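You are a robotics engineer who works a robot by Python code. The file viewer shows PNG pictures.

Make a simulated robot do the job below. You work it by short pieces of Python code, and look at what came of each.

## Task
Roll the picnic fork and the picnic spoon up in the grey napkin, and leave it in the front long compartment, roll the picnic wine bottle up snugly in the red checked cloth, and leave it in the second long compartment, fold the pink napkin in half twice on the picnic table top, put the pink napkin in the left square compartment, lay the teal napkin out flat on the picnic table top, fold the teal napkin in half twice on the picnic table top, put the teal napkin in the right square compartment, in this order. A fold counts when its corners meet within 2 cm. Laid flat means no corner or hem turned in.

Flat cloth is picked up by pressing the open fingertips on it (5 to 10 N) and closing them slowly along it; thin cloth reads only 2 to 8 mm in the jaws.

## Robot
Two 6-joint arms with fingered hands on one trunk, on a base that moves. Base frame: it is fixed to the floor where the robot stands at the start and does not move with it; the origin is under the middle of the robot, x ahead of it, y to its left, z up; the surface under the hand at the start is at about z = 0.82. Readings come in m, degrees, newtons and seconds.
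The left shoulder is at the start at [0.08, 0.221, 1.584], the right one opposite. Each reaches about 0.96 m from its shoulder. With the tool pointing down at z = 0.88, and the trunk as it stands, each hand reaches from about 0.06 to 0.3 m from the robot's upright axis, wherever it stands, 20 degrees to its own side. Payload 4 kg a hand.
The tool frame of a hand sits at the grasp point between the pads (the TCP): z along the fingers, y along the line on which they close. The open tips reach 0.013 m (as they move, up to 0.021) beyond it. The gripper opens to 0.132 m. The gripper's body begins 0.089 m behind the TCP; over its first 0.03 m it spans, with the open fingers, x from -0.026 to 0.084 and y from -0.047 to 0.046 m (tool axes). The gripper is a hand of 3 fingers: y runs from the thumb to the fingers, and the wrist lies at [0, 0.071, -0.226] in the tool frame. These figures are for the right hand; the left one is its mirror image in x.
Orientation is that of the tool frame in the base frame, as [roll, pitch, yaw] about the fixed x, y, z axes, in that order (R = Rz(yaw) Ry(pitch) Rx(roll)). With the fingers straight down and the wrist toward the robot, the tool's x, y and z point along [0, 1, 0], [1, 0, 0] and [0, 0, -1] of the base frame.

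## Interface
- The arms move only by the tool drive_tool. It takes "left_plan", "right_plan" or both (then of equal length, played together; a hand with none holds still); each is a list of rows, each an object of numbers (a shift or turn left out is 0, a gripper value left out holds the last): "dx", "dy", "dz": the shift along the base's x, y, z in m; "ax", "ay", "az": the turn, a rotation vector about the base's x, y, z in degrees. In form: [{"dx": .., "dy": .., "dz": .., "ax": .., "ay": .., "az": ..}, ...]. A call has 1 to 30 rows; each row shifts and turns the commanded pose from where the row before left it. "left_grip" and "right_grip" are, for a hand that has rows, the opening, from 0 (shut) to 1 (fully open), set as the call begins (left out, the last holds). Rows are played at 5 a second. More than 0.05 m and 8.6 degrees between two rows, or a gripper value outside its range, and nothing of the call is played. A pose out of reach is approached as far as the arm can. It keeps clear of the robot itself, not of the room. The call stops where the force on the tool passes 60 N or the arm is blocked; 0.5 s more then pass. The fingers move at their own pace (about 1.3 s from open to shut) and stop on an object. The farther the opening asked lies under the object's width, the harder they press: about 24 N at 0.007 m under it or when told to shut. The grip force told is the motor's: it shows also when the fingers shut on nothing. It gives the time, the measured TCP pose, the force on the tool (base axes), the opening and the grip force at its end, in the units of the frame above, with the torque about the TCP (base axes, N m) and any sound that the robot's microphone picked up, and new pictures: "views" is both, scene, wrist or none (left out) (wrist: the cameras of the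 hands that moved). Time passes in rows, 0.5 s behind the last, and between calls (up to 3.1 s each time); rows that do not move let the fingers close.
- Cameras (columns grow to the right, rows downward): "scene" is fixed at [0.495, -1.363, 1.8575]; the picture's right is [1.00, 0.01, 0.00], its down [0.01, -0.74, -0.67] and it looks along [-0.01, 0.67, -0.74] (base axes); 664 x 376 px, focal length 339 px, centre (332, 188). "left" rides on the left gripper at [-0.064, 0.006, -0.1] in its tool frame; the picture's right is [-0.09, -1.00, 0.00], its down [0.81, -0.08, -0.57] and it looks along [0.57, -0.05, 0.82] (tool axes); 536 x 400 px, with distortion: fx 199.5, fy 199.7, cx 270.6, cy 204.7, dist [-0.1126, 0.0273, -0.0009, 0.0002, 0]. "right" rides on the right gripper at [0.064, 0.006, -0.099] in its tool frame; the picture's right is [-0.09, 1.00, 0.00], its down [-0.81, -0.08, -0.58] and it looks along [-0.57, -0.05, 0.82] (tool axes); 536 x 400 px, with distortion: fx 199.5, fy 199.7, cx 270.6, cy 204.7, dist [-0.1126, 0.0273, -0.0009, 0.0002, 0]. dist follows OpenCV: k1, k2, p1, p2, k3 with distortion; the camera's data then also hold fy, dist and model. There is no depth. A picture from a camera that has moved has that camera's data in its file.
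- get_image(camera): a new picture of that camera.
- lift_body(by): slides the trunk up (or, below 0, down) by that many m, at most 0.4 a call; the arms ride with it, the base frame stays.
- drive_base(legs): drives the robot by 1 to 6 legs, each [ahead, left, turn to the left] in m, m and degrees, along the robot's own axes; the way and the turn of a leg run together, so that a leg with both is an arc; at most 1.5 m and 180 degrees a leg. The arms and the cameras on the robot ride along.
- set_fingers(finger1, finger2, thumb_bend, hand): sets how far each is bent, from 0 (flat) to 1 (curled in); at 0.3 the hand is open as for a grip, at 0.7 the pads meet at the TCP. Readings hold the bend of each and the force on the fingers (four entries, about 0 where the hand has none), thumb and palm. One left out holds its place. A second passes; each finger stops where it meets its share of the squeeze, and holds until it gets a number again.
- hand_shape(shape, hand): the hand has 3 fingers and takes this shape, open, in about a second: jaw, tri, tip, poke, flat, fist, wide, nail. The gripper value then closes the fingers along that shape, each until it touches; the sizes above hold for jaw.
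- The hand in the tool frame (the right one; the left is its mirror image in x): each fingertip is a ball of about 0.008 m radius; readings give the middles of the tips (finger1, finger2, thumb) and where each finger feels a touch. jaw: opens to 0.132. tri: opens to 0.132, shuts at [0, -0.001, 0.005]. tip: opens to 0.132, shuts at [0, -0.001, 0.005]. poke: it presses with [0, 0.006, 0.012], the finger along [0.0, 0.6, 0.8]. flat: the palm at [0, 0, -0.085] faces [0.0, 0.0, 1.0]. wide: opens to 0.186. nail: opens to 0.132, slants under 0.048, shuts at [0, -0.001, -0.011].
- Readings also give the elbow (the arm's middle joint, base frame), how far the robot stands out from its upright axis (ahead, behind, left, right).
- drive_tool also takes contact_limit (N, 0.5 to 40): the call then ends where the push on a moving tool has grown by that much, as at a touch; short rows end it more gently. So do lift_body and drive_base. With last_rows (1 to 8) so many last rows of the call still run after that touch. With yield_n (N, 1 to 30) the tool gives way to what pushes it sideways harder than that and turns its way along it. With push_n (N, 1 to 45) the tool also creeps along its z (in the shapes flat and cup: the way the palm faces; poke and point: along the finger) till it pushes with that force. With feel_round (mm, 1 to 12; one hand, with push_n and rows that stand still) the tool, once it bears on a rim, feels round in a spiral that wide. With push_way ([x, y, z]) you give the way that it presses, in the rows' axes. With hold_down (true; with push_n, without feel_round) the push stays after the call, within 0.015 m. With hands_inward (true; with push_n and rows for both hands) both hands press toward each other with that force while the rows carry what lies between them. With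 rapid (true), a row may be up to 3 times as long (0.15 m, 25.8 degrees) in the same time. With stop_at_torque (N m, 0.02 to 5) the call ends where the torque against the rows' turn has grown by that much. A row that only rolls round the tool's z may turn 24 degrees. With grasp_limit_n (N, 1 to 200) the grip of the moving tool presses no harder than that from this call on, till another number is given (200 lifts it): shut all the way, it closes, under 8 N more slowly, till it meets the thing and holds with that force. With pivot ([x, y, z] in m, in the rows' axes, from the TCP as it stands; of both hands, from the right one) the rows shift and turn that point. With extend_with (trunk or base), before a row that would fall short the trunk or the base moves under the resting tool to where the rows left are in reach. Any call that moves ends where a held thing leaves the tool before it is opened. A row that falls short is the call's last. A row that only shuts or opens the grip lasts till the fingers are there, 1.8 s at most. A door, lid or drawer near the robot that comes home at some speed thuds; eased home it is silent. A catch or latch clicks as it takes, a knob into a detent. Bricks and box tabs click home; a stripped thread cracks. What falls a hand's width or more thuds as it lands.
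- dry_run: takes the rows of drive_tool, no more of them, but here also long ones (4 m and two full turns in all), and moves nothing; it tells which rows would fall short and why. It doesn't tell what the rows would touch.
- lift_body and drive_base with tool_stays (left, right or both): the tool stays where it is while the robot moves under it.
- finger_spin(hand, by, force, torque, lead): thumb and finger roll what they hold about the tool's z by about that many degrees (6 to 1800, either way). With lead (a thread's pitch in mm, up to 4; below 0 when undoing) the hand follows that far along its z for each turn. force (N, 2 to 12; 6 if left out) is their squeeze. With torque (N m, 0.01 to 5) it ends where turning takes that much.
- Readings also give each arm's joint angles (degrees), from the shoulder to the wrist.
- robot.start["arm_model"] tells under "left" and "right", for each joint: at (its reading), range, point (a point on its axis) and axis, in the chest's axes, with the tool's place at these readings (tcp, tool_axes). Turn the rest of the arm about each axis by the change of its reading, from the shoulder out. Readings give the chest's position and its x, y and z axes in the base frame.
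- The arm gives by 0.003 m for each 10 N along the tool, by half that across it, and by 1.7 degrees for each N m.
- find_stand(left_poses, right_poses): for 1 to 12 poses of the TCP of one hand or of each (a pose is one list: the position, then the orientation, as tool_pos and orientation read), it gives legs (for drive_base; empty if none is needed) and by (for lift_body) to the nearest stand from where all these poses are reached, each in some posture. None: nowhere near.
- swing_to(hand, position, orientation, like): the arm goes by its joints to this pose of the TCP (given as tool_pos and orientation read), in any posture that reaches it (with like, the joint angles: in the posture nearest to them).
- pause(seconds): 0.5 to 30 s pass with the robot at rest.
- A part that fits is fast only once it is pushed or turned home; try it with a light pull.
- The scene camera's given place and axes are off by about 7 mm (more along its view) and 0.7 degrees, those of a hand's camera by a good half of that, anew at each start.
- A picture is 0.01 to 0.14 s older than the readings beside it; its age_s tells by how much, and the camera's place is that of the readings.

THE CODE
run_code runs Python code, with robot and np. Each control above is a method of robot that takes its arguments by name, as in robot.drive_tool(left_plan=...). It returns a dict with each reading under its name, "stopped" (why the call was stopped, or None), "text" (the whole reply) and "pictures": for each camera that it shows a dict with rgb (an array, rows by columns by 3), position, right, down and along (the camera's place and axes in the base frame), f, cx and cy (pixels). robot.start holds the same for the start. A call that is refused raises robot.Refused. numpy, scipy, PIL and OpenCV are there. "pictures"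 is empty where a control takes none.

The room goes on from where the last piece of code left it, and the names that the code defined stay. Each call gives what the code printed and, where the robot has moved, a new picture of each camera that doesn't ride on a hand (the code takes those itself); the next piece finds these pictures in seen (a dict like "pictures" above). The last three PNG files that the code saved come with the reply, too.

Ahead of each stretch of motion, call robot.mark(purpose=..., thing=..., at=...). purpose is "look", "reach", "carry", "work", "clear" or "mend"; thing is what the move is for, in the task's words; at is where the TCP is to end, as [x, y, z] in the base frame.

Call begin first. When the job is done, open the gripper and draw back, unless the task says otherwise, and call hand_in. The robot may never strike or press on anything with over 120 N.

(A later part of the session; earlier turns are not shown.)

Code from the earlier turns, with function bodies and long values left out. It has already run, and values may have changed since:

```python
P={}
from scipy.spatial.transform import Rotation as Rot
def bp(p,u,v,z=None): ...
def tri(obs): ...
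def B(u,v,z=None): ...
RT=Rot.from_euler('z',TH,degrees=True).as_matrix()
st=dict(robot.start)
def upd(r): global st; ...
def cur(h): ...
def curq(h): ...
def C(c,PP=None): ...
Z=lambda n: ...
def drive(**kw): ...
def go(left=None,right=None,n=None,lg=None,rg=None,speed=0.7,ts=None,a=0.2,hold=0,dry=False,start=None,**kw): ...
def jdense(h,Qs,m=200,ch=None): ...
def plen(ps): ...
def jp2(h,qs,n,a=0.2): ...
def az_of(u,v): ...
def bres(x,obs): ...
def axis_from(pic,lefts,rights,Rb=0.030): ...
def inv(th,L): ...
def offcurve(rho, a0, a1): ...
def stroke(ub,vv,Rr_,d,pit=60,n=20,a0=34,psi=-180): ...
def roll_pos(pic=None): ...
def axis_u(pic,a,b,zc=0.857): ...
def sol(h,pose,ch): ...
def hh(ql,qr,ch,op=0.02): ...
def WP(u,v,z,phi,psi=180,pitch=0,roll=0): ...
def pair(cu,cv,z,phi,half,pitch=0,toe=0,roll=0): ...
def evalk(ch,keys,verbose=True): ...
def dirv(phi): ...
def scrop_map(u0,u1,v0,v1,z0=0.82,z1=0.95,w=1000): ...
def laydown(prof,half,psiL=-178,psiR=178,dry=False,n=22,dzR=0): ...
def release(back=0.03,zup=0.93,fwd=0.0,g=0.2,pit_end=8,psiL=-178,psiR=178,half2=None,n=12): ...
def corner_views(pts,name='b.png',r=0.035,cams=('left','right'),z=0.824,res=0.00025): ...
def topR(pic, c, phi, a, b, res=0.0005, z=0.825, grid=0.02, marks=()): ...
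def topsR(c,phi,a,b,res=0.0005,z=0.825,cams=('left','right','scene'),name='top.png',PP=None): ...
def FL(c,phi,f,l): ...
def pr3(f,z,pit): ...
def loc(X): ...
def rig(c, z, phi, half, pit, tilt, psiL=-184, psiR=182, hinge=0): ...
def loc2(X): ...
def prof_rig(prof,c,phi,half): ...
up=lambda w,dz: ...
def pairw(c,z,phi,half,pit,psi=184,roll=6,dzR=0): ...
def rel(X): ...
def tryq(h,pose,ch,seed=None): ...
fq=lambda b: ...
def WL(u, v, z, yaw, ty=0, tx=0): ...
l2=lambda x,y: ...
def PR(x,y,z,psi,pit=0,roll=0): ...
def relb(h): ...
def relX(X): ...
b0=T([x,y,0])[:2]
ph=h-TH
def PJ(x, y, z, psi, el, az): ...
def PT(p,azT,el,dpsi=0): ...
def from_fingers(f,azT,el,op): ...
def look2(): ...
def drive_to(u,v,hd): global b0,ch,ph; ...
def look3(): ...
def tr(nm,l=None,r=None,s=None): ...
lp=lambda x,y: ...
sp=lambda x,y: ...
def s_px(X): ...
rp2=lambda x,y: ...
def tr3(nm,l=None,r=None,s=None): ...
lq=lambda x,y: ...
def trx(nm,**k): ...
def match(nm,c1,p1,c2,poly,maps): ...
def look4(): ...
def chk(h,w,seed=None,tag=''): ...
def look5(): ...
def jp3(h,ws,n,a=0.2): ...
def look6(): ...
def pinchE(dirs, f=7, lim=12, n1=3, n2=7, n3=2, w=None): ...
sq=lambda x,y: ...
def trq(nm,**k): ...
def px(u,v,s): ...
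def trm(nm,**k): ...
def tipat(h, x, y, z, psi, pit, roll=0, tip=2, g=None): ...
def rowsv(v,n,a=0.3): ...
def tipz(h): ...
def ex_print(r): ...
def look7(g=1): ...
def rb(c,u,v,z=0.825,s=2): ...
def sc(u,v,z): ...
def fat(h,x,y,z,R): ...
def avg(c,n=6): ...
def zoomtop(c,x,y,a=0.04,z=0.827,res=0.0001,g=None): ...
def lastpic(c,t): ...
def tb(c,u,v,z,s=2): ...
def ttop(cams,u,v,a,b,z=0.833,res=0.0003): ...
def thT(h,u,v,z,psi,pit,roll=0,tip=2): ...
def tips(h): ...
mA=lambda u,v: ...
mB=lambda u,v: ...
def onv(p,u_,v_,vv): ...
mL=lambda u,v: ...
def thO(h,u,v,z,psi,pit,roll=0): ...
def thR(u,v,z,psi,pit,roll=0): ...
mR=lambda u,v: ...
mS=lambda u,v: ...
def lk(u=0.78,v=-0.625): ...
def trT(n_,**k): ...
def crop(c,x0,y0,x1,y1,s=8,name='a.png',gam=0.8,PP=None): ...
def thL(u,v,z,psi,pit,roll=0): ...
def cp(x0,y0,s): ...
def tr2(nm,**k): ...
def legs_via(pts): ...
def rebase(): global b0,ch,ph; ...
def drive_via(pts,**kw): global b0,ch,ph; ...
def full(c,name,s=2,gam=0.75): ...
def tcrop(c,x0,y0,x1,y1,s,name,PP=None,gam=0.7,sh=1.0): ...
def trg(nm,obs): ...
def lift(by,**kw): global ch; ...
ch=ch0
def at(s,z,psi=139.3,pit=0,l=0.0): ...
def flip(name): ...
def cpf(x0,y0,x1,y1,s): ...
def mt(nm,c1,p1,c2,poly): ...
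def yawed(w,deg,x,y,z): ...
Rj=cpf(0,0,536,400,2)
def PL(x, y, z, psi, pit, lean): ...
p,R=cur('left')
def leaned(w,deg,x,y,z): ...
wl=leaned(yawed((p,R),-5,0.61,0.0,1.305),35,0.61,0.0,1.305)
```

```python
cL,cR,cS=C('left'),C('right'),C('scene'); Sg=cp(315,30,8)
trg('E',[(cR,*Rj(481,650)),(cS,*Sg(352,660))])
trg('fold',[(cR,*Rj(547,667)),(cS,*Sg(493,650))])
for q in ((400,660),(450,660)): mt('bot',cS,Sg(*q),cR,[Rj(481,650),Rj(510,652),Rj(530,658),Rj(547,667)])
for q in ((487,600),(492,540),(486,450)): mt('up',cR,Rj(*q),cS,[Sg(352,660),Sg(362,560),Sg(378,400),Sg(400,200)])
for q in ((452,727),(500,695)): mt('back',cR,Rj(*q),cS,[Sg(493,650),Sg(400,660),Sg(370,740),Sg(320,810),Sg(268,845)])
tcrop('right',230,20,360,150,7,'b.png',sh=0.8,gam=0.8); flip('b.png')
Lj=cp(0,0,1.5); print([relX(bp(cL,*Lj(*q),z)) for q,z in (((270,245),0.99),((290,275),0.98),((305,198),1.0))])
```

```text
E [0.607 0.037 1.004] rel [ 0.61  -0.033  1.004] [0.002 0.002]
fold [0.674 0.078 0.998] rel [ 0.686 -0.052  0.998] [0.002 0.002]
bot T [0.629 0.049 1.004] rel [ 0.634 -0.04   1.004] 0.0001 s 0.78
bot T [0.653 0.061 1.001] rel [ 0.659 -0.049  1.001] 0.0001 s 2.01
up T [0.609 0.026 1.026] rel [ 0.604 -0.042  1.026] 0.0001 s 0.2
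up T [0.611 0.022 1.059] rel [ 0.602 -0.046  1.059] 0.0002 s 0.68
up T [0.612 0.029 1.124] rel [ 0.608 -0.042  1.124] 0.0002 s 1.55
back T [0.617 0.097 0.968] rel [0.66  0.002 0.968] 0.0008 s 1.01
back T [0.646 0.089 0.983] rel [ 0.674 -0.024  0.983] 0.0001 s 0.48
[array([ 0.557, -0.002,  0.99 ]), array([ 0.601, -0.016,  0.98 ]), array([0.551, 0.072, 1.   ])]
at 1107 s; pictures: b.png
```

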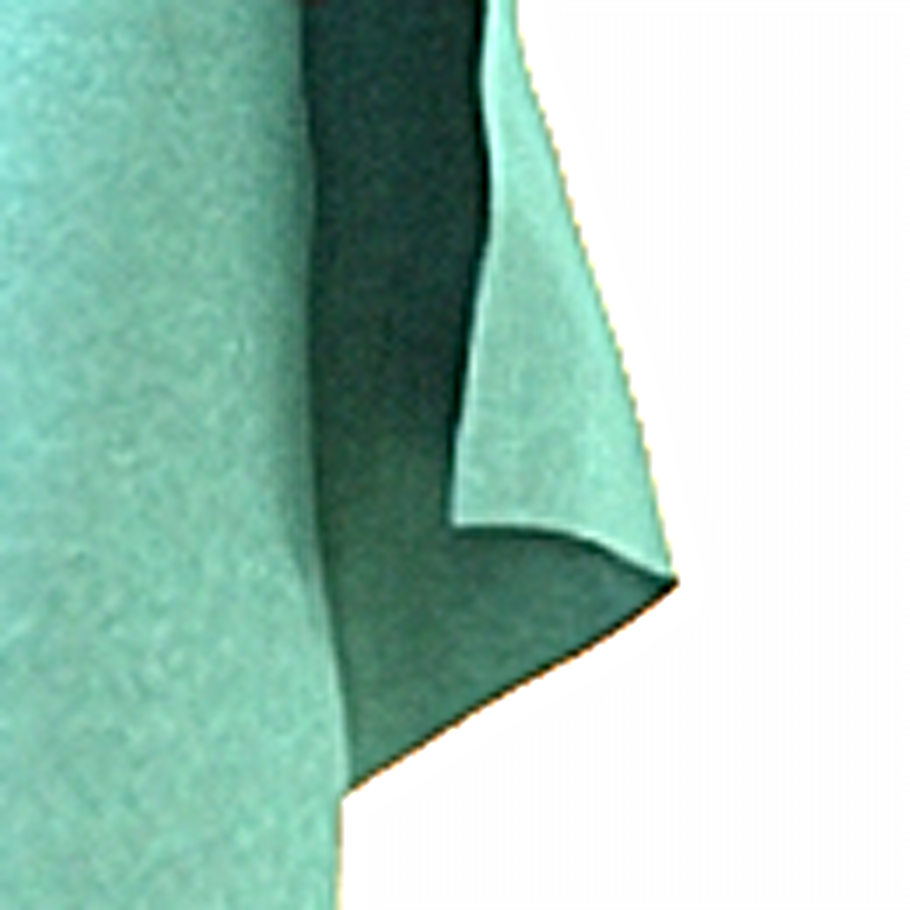

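```python
az=29; el=103; wr=PJ(0.624,-0.049,1.025,90+az,el,az); wp_=(wr[0]-0.055*wr[1][:,2],wr[1])
evalk(ch,[(cur('left'),wp_),(cur('left'),wr)])
robot.mark(purpose='reach',thing='teal napkin',at=wr[0].tolist())
go(right=[wp_,wr],n=10,rg=0.25)
avg('right',4); avg('scene',6); tcrop('right',180,80,370,280,5,'b.png',sh=0.6,gam=0.8); flip('b.png'); crop('scene',325,85,395,150,12,'c.png',gam=0.6)
```

```text
[-39, 48, 74, -75, -108, -145] [-20, -6, 68, 44, 49, -120] hh 0.210
     [-39, 48, 74, -75, -108, -145] [-22, 2, 62, 47, 48, -123] hh 0.182
at 1110 s; pictures: scene, b.png, c.png
```

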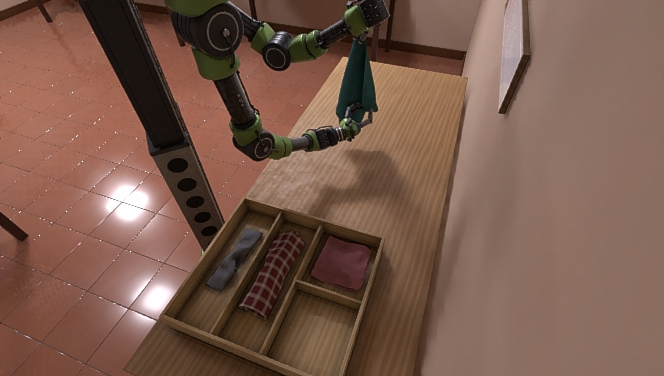

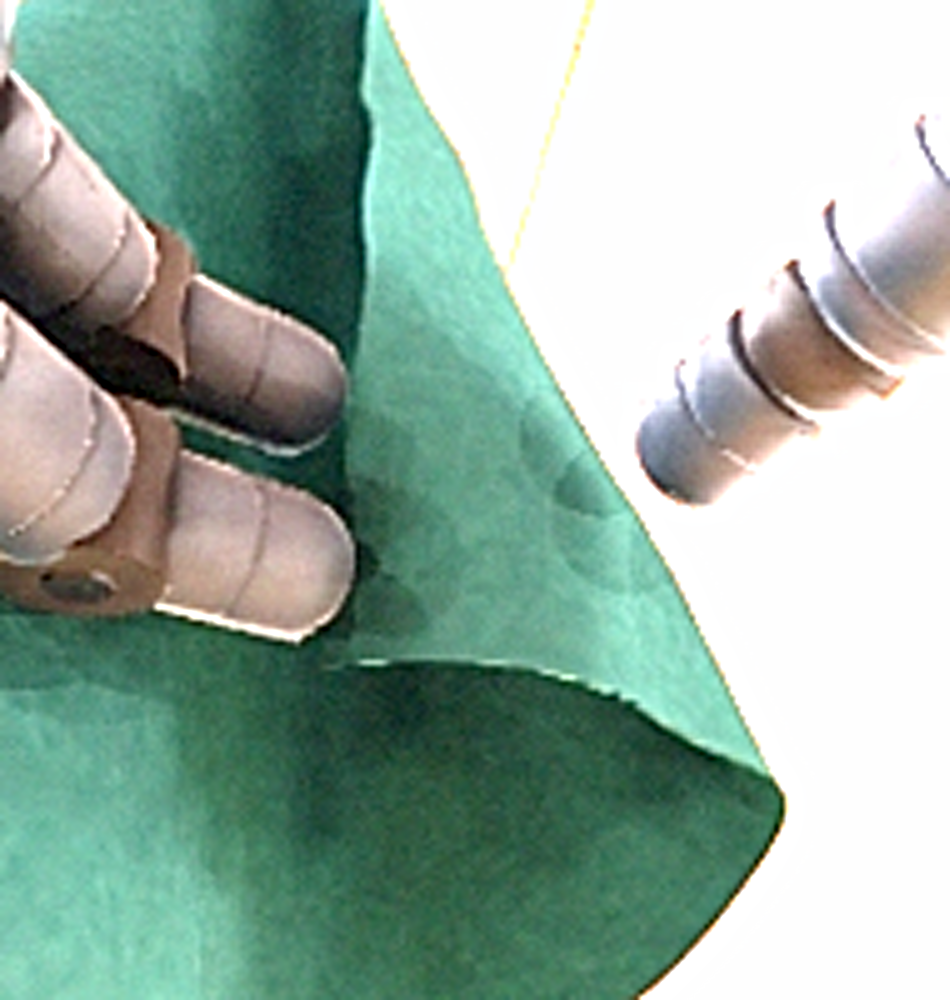

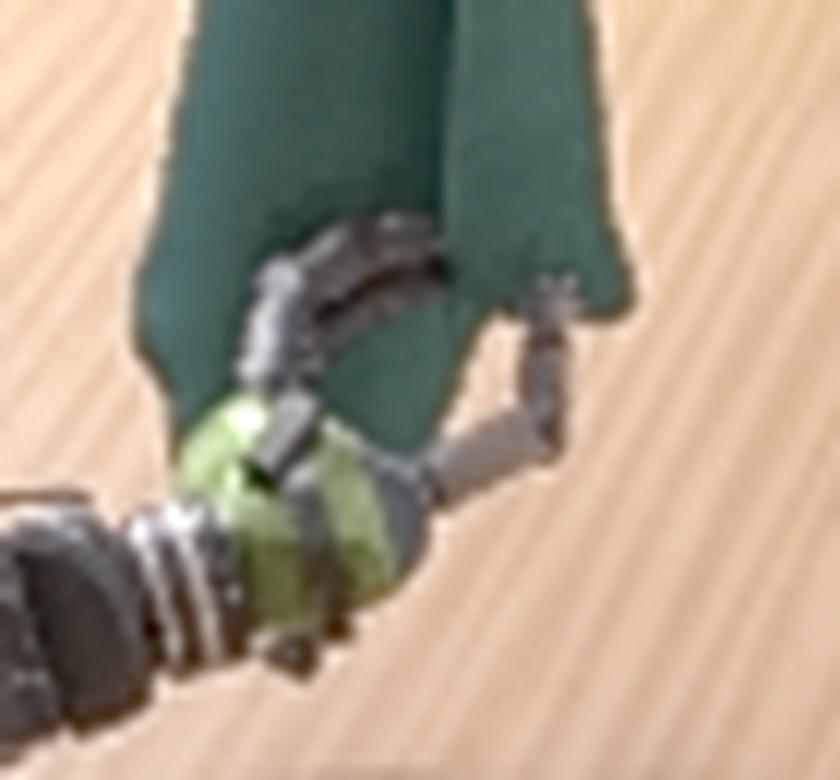

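```python
cL,cR,cS=C('left'),C('right'),C('scene'); Rk=cpf(180,80,370,280,5); Sh=cp(325,85,12)
p,R=cur('right')
def tool(X,h='right'):
    p,R=cur(h); return np.round(R.T@(X-p),4)
for q in ((365,100),(367,250),(352,420),(345,500),(325,665)):
    X=mt('hem',cR,Rk(*q),cS,[Sh(455,0),Sh(448,120),Sh(447,230),Sh(452,290),Sh(460,320)]); print('    tool',tool(X))
X=tri([(cR,*Rk(783,800)),(cS,*Sh(630,315))])[0]; print(relX(X),tool(X))
print(st['right_fingertips'],[relX(p+R@np.array(t)) for t in st['right_fingertips']])
avg('right',12); tcrop('right',275,120,335,215,11,'b.png',sh=0.8,gam=0.6); flip('b.png')
```

```text
hem T [0.615 0.038 1.116] rel [ 0.616 -0.038  1.116] 0.0 s 0.48
    tool [-0.088  0.016  0.019]
hem T [0.615 0.04  1.07 ] rel [ 0.618 -0.036  1.07 ] 0.0 s 1.49
    tool [-0.043  0.016  0.011]
hem T [0.615 0.049 1.041] rel [ 0.624 -0.03   1.041] 0.0 s 2.03
    tool [-0.013  0.019  0.012]
hem T [0.614 0.053 1.031] rel [ 0.627 -0.027  1.031] 0.0001 s 2.31
    tool [-0.002  0.02   0.014]
hem T [0.613 0.063 1.012] rel [ 0.633 -0.019  1.012] 0.0 s 2.79
    tool [0.018 0.023 0.019]
[ 0.687 -0.056  1.002] [ 0.034 -0.035  0.045]
[[0.0121, 0.024, 0.0054], [-0.0115, 0.0239, 0.0049], [-0.0003, -0.0249, 0.0034]] [array([ 0.62 , -0.025,  1.015]), array([ 0.615, -0.029,  1.038]), array([ 0.64 , -0.071,  1.026])]
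at 1110 s; pictures: b.png
```

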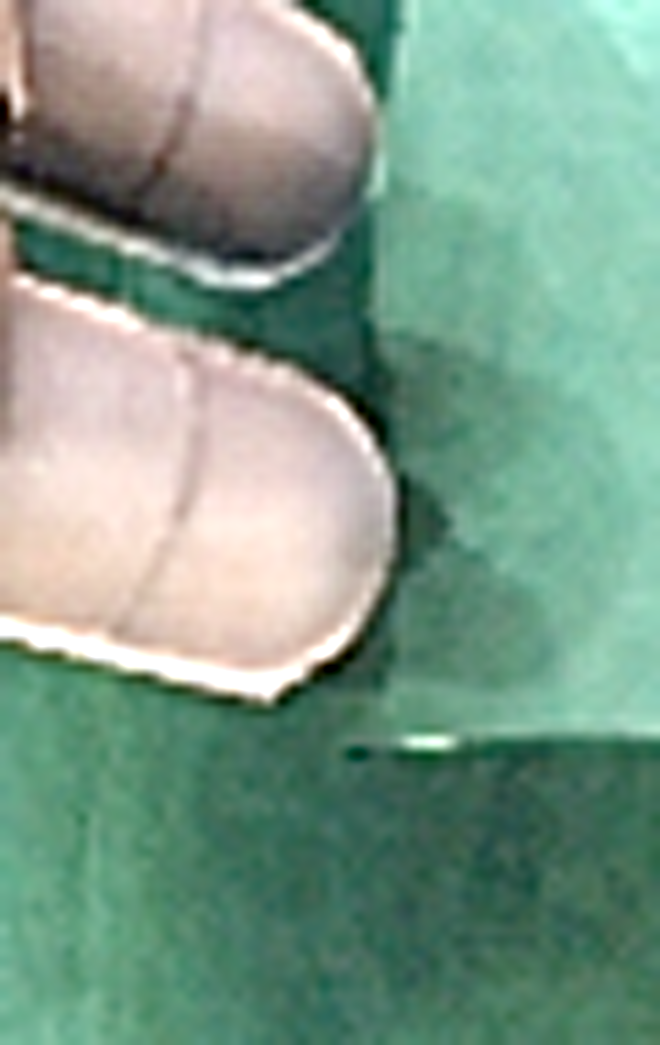

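```python
def off(w,dx,dy,dz=0):
    d=dirv(ph); return (w[0]+RT@np.r_[dx*d+dy*np.array([-d[1],d[0]]),dz],w[1])
w=cur('right')
go(right=[off(w,-0.024,0.0),off(w,-0.022,0.009),off(w,0.002,0.004)],n=9,ts=[0,0.38,0.6,1])
avg('right',4); avg('scene',6); tcrop('right',180,80,370,280,5,'b.png',sh=0.6,gam=0.8); flip('b.png'); crop('scene',325,85,395,150,12,'c.png',gam=0.6)
```

```text
at 1113 s; pictures: scene, b.png, c.png
```

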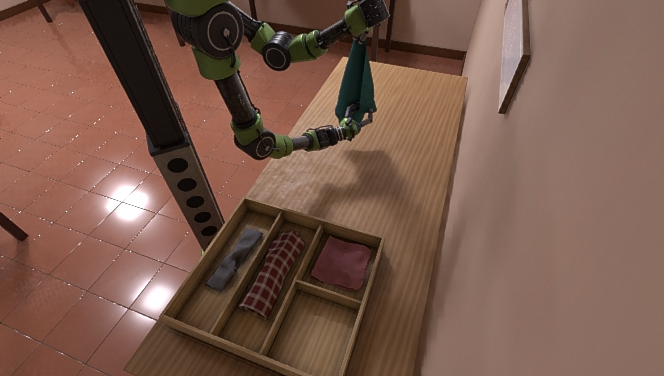

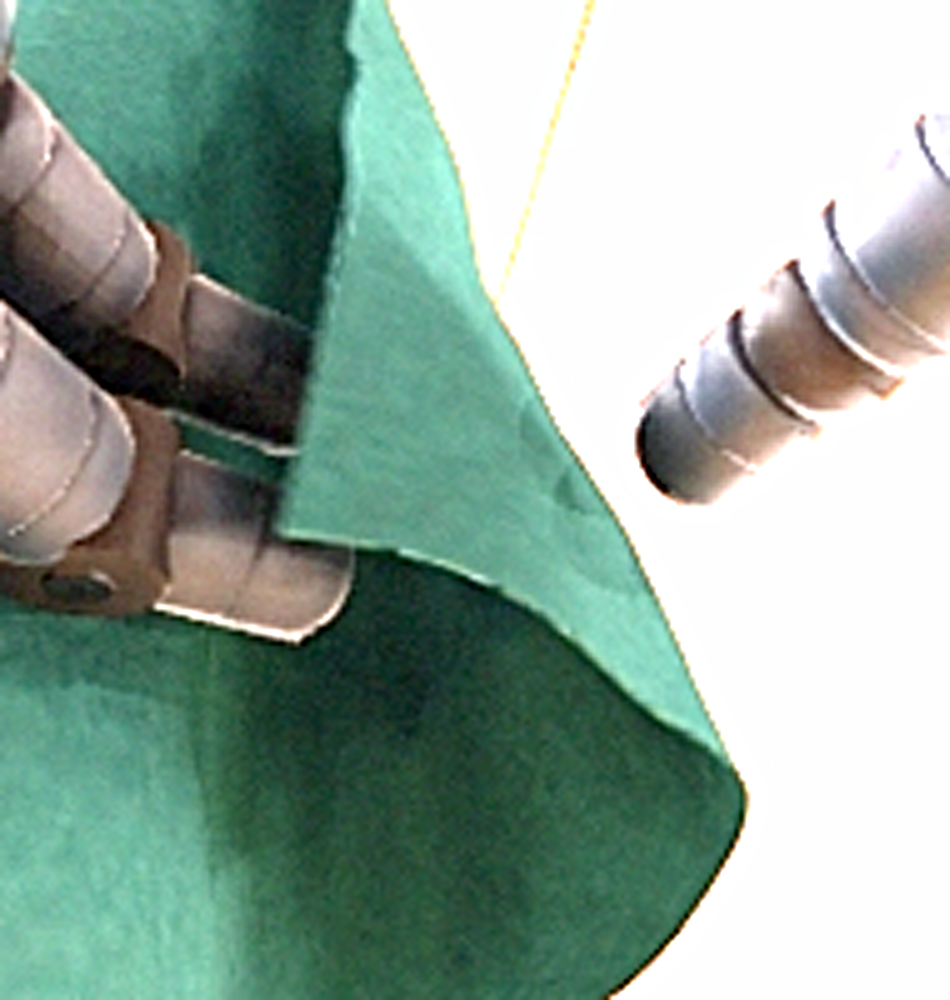

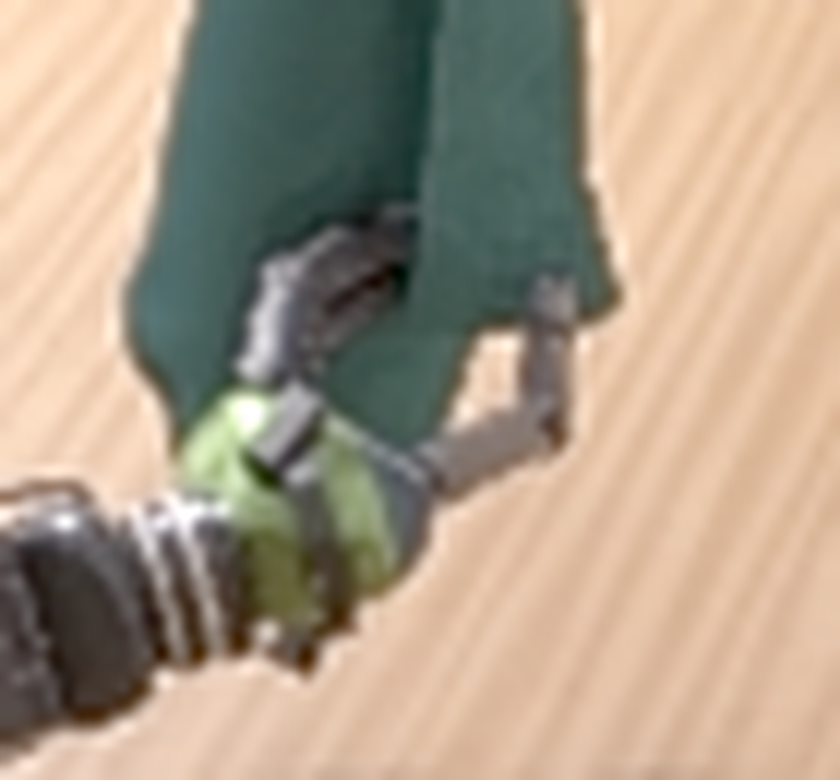

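```python
cR,cS=C('right'),C('scene')
X=tri([(cR,*Rk(275,533)),(cS,*Sh(400,335))])[0]; print(relX(X),tool(X))
robot.mark(purpose='work',thing='teal napkin',at=cur('right')[0].tolist())
drive(right_plan=Z(3),right_grip=0,grasp_limit_n=14)
print(st['right_opening'],st['right_fingertips'])
avg('right',4); avg('scene',6); tcrop('right',180,80,370,280,5,'b.png',sh=0.6,gam=0.8); flip('b.png'); crop('scene',325,85,395,150,12,'c.png',gam=0.6)
```

```text
[ 0.607 -0.031  1.004] [ 0.017  0.022 -0.015]
0.0 [[0.0124, 0.0058, 0.0073], [-0.0121, 0.0072, 0.0069], [-0.0002, -0.0055, 0.0064]]
at 1116 s; pictures: scene, b.png, c.png
```

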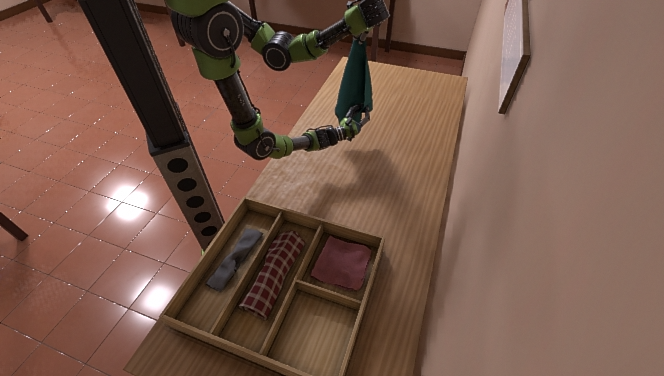

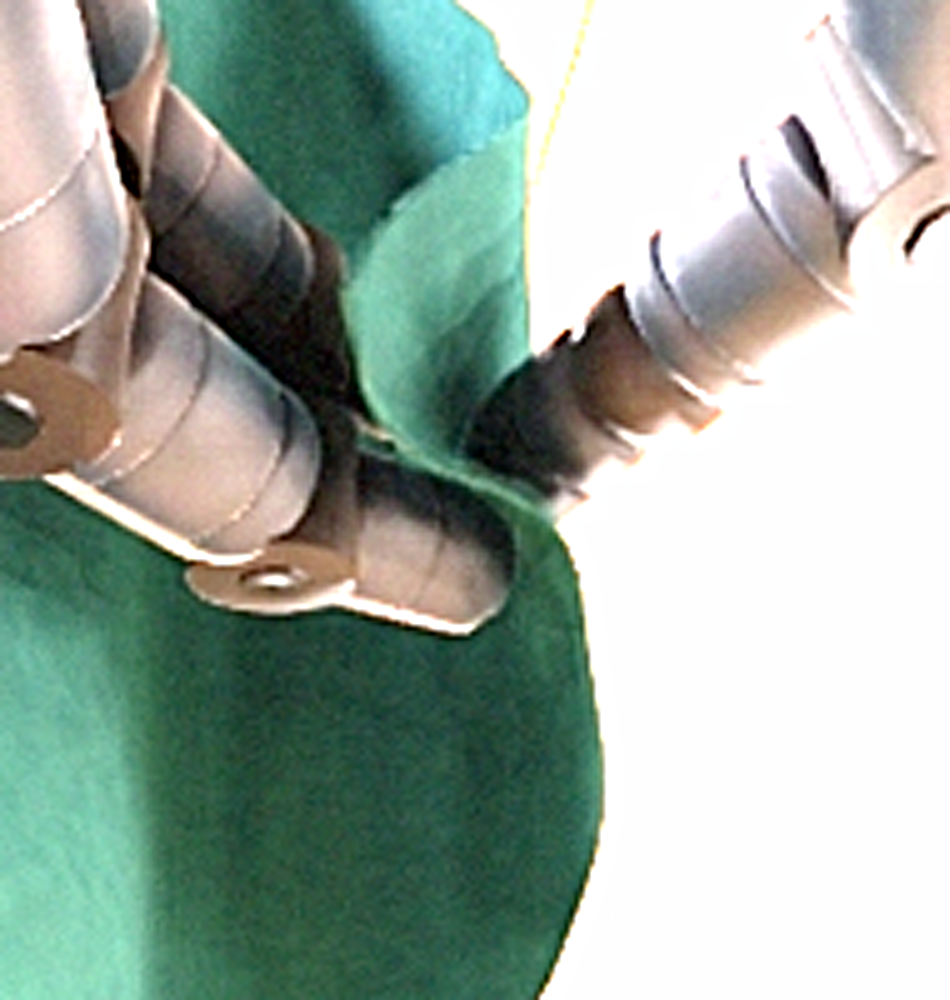

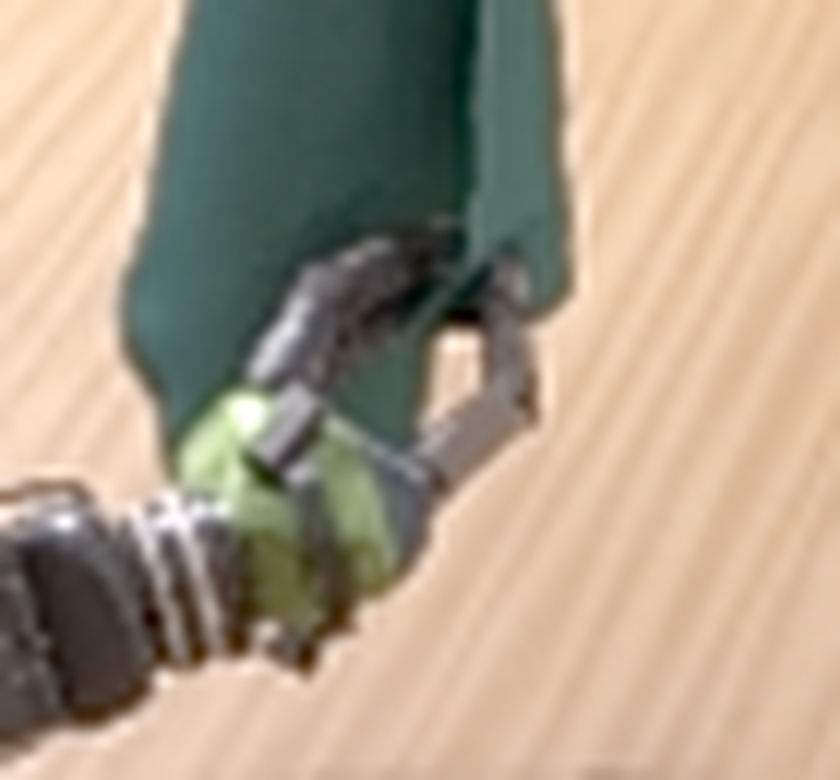

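```python
print(np.round(curq('left')),np.round(curq('right')),np.linalg.norm(cur('left')[0]-cur('right')[0]))
yc=-0.02
L=[PL(0.625,0.055,1.275,-155,25,22),PL(0.66,0.10,1.23,-168,24,10),PL(0.70,yc+0.133,1.195,-178,24,0)]
Rr=[PJ(0.635,-0.095,1.065,124,80,32),PJ(0.665,-0.135,1.135,146,50,25),PR(0.70,yc-0.133,1.195,178,24)]
evalk(ch,list(zip(L,Rr))); print([round(float(np.linalg.norm(a[0]-b[0])),3) for a,b in zip(L,Rr)])
go(left=L,right=Rr,n=20,dry=True)
for x,z,pit in ((0.76,1.15,28),(0.72,1.10,28),(0.42,0.853,28),(0.42,0.853,40),(0.38,0.87,40)):
    print(x,z,pit,end=' '); evalk(ch,[(PR(x,yc+0.135,z,-178,pit),PR(x,yc-0.135,z,178,pit))])
```

```text
[ -39.   48.   76.  -75. -108. -146.] [ -23.    2.   62. -132.  -48.   56.] 0.2854295359629062
     [-32, 34, 101, -57, -95, -149] [-11, -7, 94, -78, -20, -19] hh 0.152
     [-22, 24, 108, -35, -78, -156] [-8, 2, 110, -28, -40, -111] hh 0.151
     [-14, 22, 104, -15, -64, -166] [-9, 21, 106, -10, -64, -170] hh 0.145
[0.258, 0.254, 0.266]
left n 20 ik err 0.0 margin 6.0 maxdq 4.5 end [ -13.   22.  105.  -15.  -65. -166.]
right n 20 ik err 0.0001 margin 2.0 maxdq 30.9 end [  -9.   22.  106.  -10.  -64. -170.]
every row is in reach
0.76 1.15 28      [-12, 25, 89, -17, -48, -162] [-8, 24, 91, -11, -48, -168] hh 0.149
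0.72 1.1 28      [-13, 17, 92, -19, -44, -159] [-8, 16, 94, -13, -44, -166] hh 0.149
0.42 0.853 28      [-33, -22, 93, -79, -32, -87] [-22, -25, 94, -82, -21, -89] hh 0.149
0.42 0.853 40      [-38, -23, 85, -107, -41, -59] [-26, -26, 87, -120, -31, -49] hh 0.149
0.38 0.87 40      [-48, -28, 92, -100, -49, -63] [-34, -32, 94, -111, -38, -55] hh 0.149
at 1119 s; pictures: scene
```

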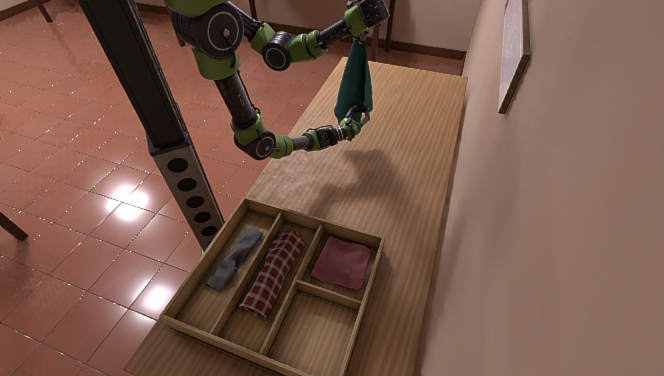

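```python
Rr=[PJ(0.635,-0.085,1.07,113,80,17),PJ(0.665,-0.13,1.14,142,48,10),PR(0.70,yc-0.133,1.195,177,24)]
go(left=L,right=Rr,n=20,dry=True)
robot.mark(purpose='work',thing='teal napkin',at=L[-1][0].tolist())
go(left=L,right=Rr,n=20)
print(st['left_force'],st['right_force'])
for c in ('scene','left'): avg(c,6)
for c in ('left','right','scene'): avg(c,4)
full('left','a.png',1.5); full('right','b.png',1.5); crop('scene',300,40,430,170,7,'c.png',gam=0.6)
```

```text
left n 20 ik err 0.0 margin 6.0 maxdq 4.5 end [ -13.   22.  105.  -15.  -65. -166.]
right n 20 ik err 0.0001 margin 3.2 maxdq 18.1 end [  -9.   22.  106.  -11.  -64. -169.]
every row is in reach
[0.0, -0.6, -0.4] [0.2, 0.1, -0.7]
at 1128 s; pictures: scene, a.png, b.png, c.png
```

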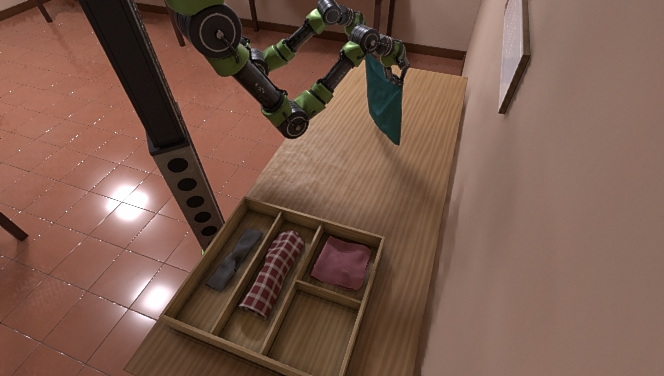

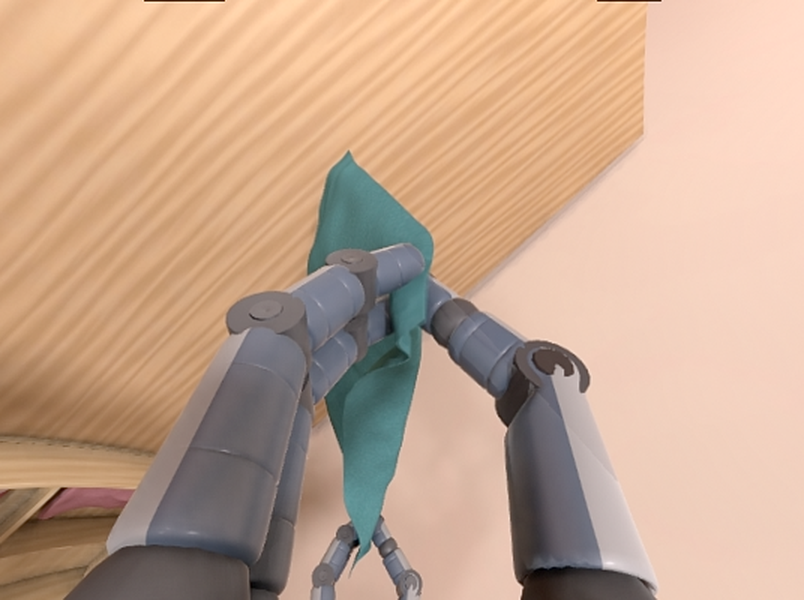

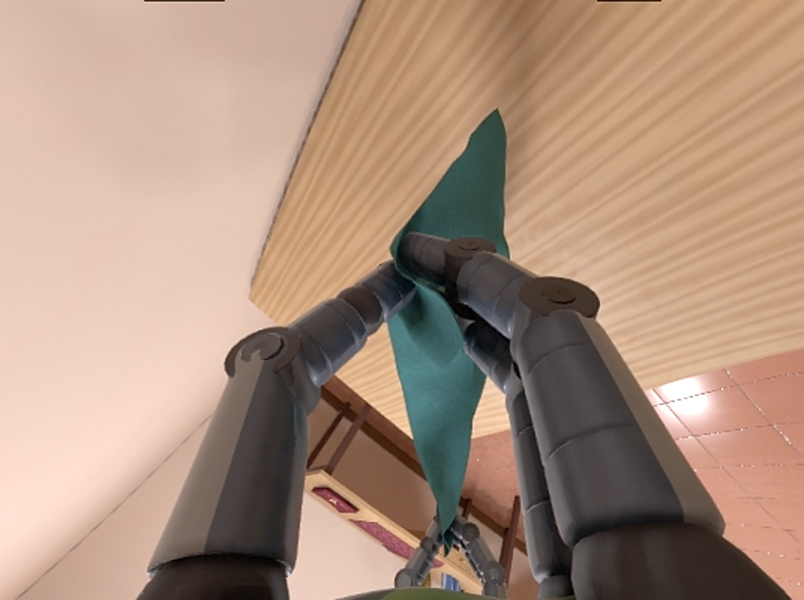

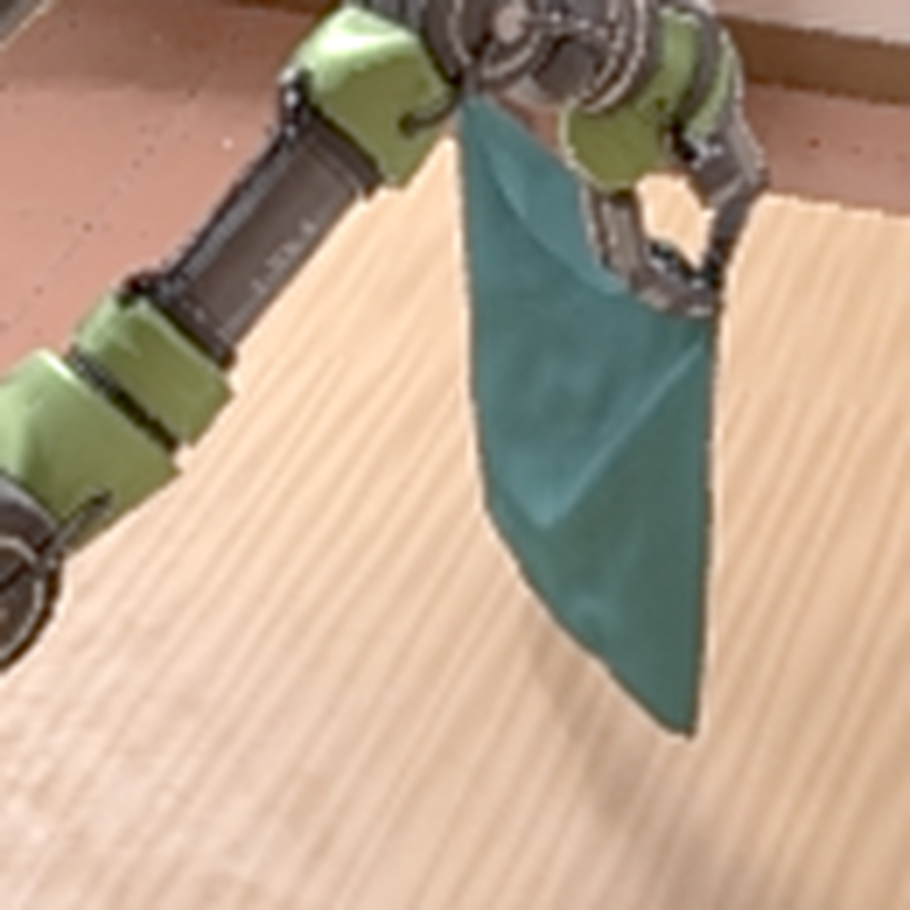

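```python
cL,cR,cS=C('left'),C('right'),C('scene'); Si=cp(300,40,7)
trg('BR',[(cR,*Lj(497,109)),(cS,*Si(691,738))]); trg('BL',[(cL,*Lj(349,151)),(cS,*Si(485,505))]); print(relb('left'),relb('right'))
```

```text
BR [ 0.798 -0.004  0.911] rel [ 0.714 -0.198  0.911] [0. 0.]
BL [0.605 0.251 0.865] rel [0.762 0.118 0.865] [0.003 0.003]
[0.7   0.114 1.193] [ 0.699 -0.154  1.195]
at 1128 s; pictures: none, as the robot has not moved
```

```python
def pair(x,z,pit,half,yc=yc,psi=177,dz=0.0,dx=0.0): return PR(x+dx/2,yc+half,z+dz/2,-psi,pit),PR(x-dx/2,yc-half,z-dz/2,psi,pit)
prof=[(0.745,1.19,26),(0.765,1.165,28),(0.745,1.135,28),(0.70,1.095,29),(0.63,1.035,30),(0.55,0.962,32),(0.47,0.893,34),(0.418,0.854,36)]
W=[pair(x,z,p,0.137) for x,z,p in prof]
go(left=[w[0] for w in W],right=[w[1] for w in W],n=24,dry=True)
robot.mark(purpose='carry',thing='teal napkin',at=W[-1][1][0].tolist())
go(left=[w[0] for w in W],right=[w[1] for w in W],n=24)
print(st['left_force'],st['right_force'])
for c in ('left','right','scene'): avg(c,4)
full('left','a.png',1.5); full('right','b.png',1.5); crop('scene',280,90,430,200,7,'c.png',gam=0.6)
```

```text
left n 24 ik err 0.0001 margin 5.9 maxdq 10.1 end [-36. -24.  90. -98. -38. -67.]
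right n 24 ik err 0.0001 margin 3.0 maxdq 13.8 end [ -26.  -26.   91. -108.  -28.  -61.]
every row is in reach
[1.1, 0.2, 0.4] [0.3, 0.8, 0.0]
at 1139 s; pictures: scene, a.png, b.png, c.png
```

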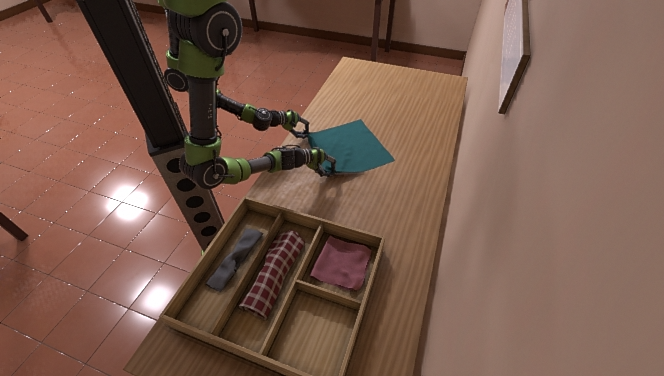

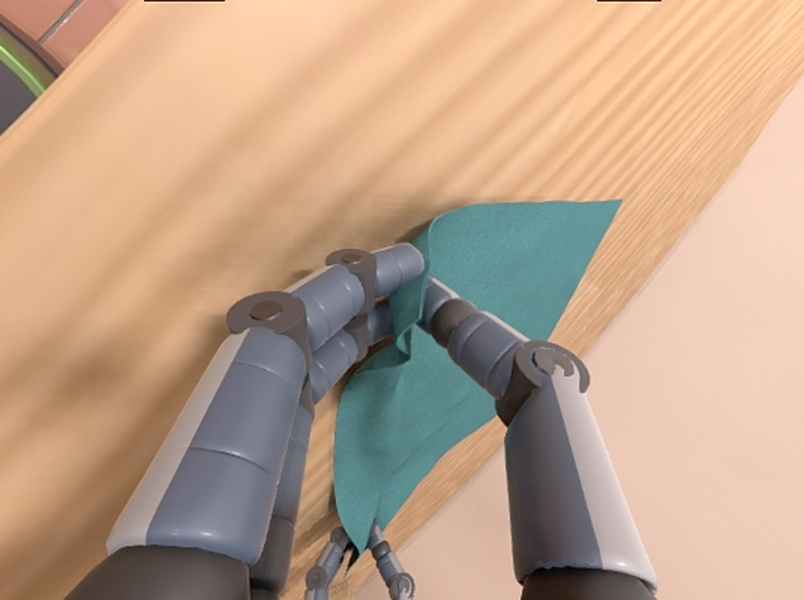

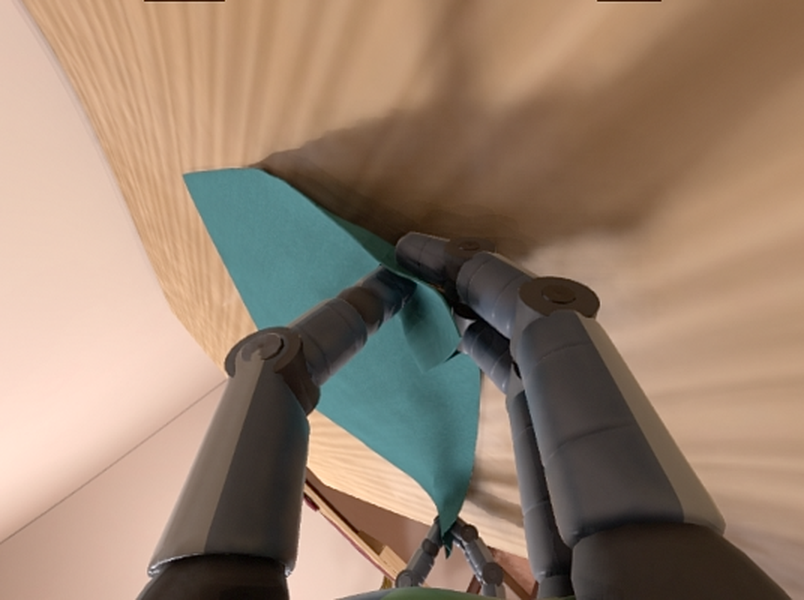

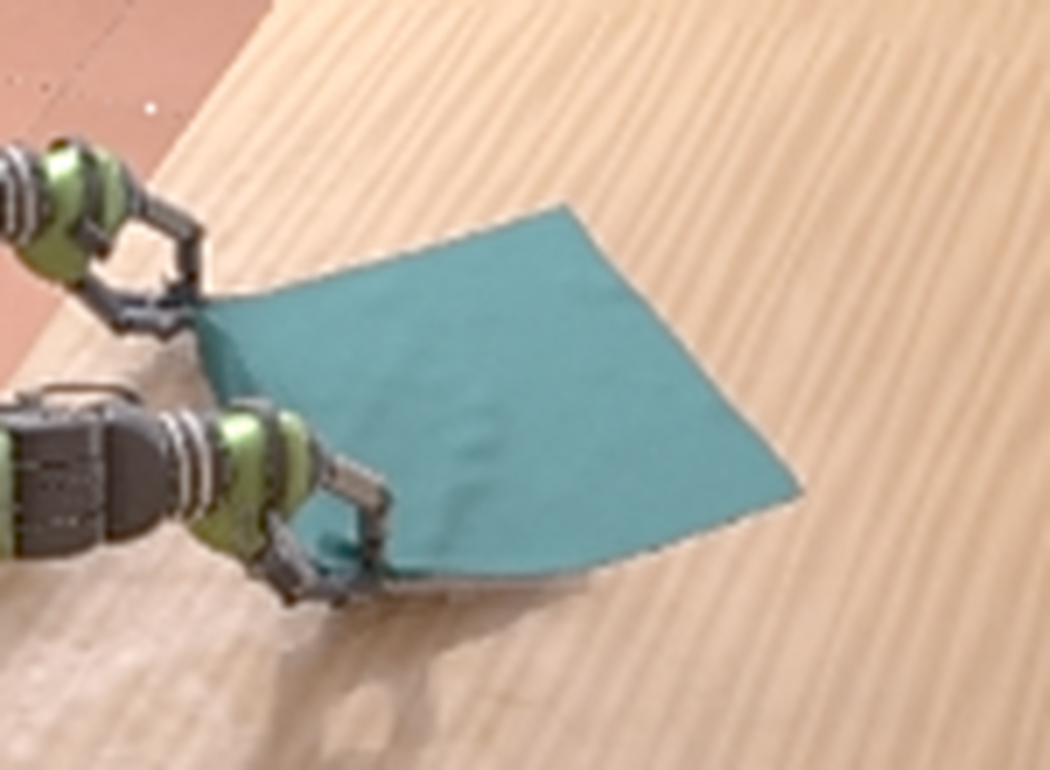

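```python
W=[pair(0.405,0.856,36,0.139),pair(0.372,0.866,33,0.146),pair(0.375,0.915,24,0.15),pair(0.47,0.985,6,0.15)]
robot.mark(purpose='clear',thing='teal napkin',at=W[-1][1][0].tolist())
go(left=[w[0] for w in W],right=[w[1] for w in W],n=15,lg=0.3,rg=0.3,ts=[0,0.2,0.42,0.62,1])
upd(robot.pause(seconds=1.5))
for c in ('left','right','scene'): avg(c,6)
PT6={c:dict(P[c]) for c in ('left','right','scene')}
full('left','a.png',1.5); full('right','b.png',1.5); crop('scene',280,90,430,200,7,'c.png',gam=0.6)
```

```text
at 1144 s; pictures: scene, a.png, b.png, c.png
```

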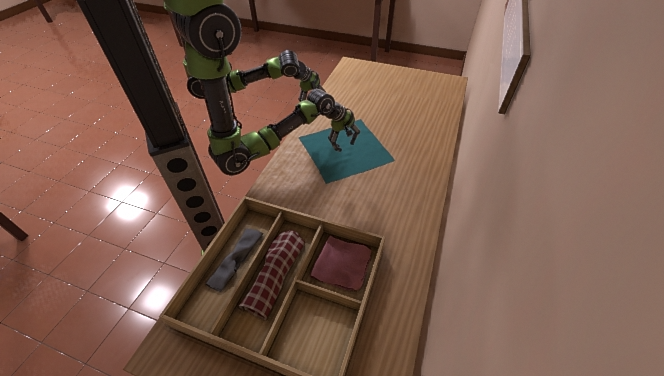

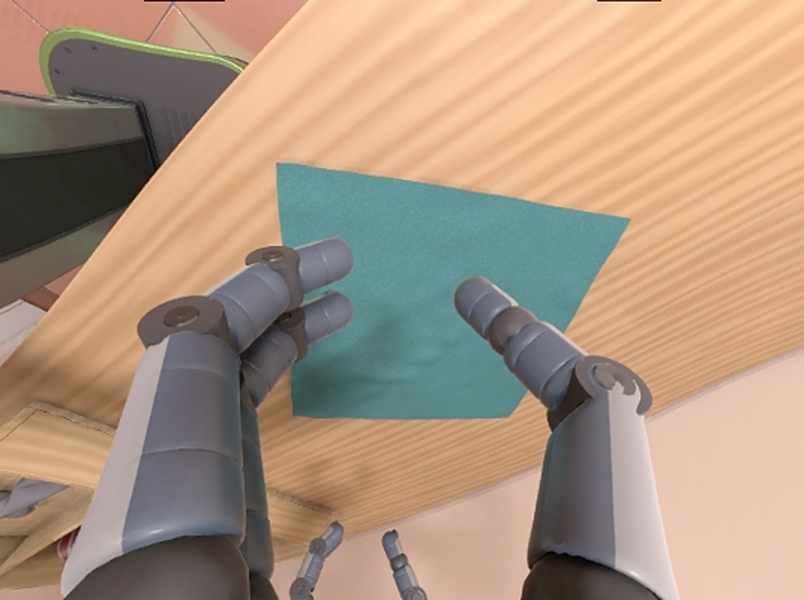

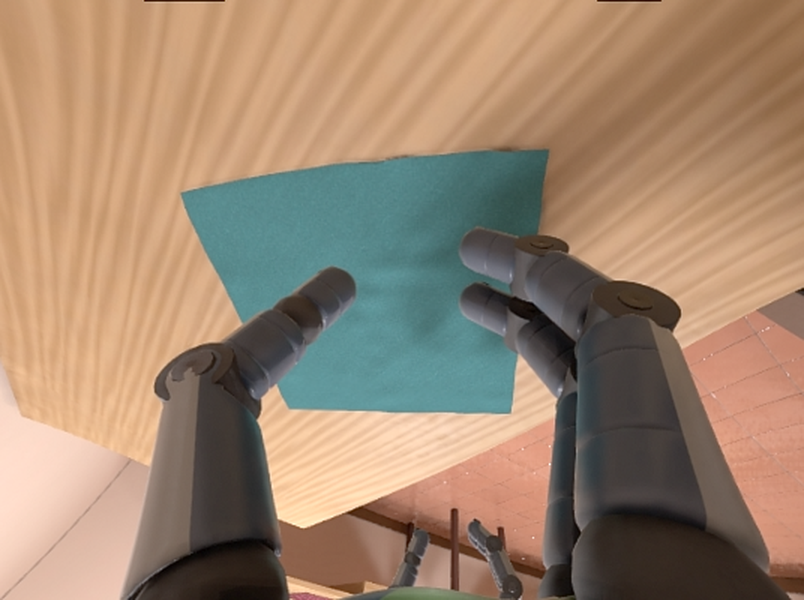

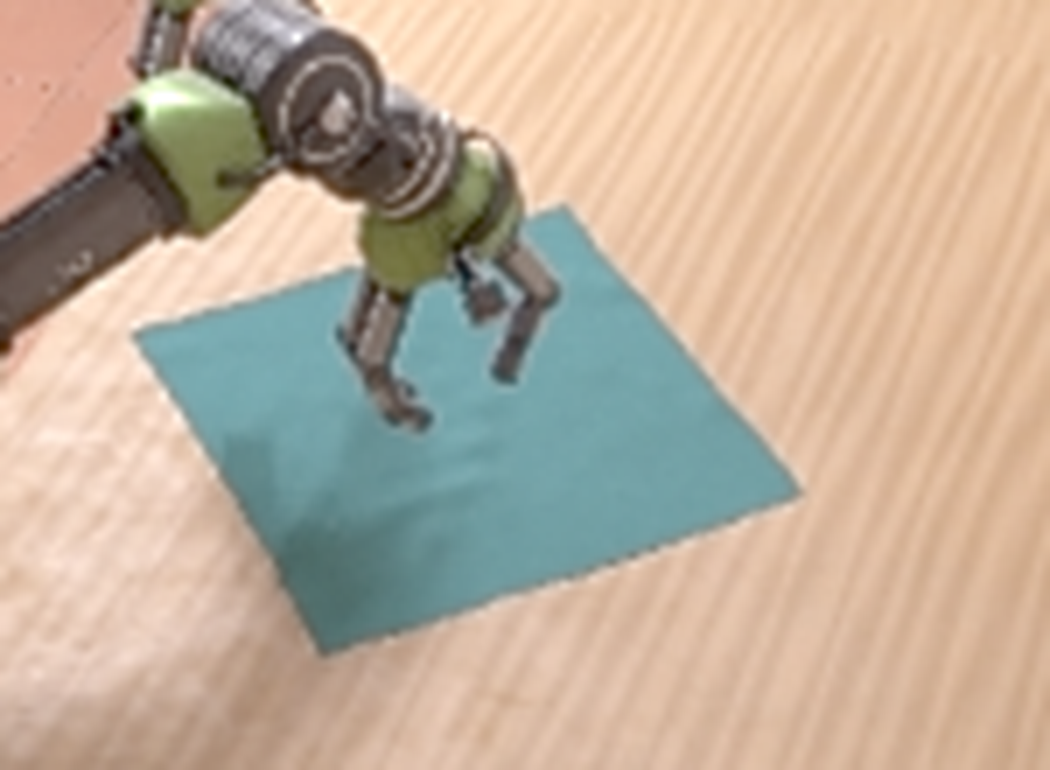

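```python
cL,cR,cS=C('left'),C('right'),C('scene'); Sj=cp(280,90,7)
K={}
for nm,l,r,s in (('NL',(277,163),(511,413),(132,333)),('FL',(630,219),(290,408),(566,202)),('FR',(509,417),(181,193),(804,491)),('NR',(293,415),(549,149),(325,658))):
    K[nm]=trg(nm,[(cL,*Lj(*l)),(cR,*Lj(*r)),(cS,*Sj(*s))])
    print('   L',relX(bp(cL,*Lj(*l),0.823)),'R',relX(bp(cR,*Lj(*r),0.823)),'S',relX(bp(cS,*Sj(*s),0.823)))
o=['NL','FL','FR','NR']; print([round(float(np.linalg.norm((K[o[i]]-K[o[(i+1)%4]])[:2])),3) for i in range(4)])
```

```text
NL [ 0.326 -0.001  0.825] rel [0.386 0.142 0.825] [0.002 0.002 0.004]
   L [0.384 0.143 0.823] R [0.384 0.147 0.823] S [0.39  0.142 0.823]
FL [0.564 0.236 0.823] rel [0.723 0.137 0.823] [0.003 0.002 0.002]
   L [0.718 0.137 0.823] R [0.724 0.138 0.823] S [0.724 0.138 0.823]
FR [ 0.793 -0.008  0.824] rel [ 0.708 -0.197  0.824] [0.004 0.002 0.003]
   L [ 0.704 -0.194  0.823] R [ 0.709 -0.2    0.823] S [ 0.712 -0.193  0.823]
NR [ 0.554 -0.24   0.822] rel [ 0.374 -0.188  0.822] [0.004 0.002 0.005]
   L [ 0.372 -0.183  0.823] R [ 0.373 -0.19   0.823] S [ 0.379 -0.188  0.823]
[0.336, 0.334, 0.334, 0.33]
at 1144 s; pictures: none, as the robot has not moved
```

```python
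gl=np.array([0.550,0.140-0.030]); gr=np.array([0.542,-0.195+0.030]); 
wl=PR(gl[0],gl[1],0.839,-181.7,0); wr=PR(gr[0],gr[1],0.839,178.3,0)
robot.mark(purpose='reach',thing='teal napkin',at=wr[0].tolist())
go(left=[up(wl,0.04),wl],right=[up(wr,0.04),wr],n=9,lg=0.36,rg=0.36)
print(relb('left'),relb('right'),st['left_force'],st['right_force'])
for c in ('left','right'): avg(c,4)
full('left','a.png',2); full('right','b.png',2)
```

```text
[0.55  0.112 0.841] [ 0.54  -0.164  0.838] [0.1, -0.7, 0.9] [-0.9, -0.2, 0.4]
at 1146 s; pictures: scene, a.png, b.png
```

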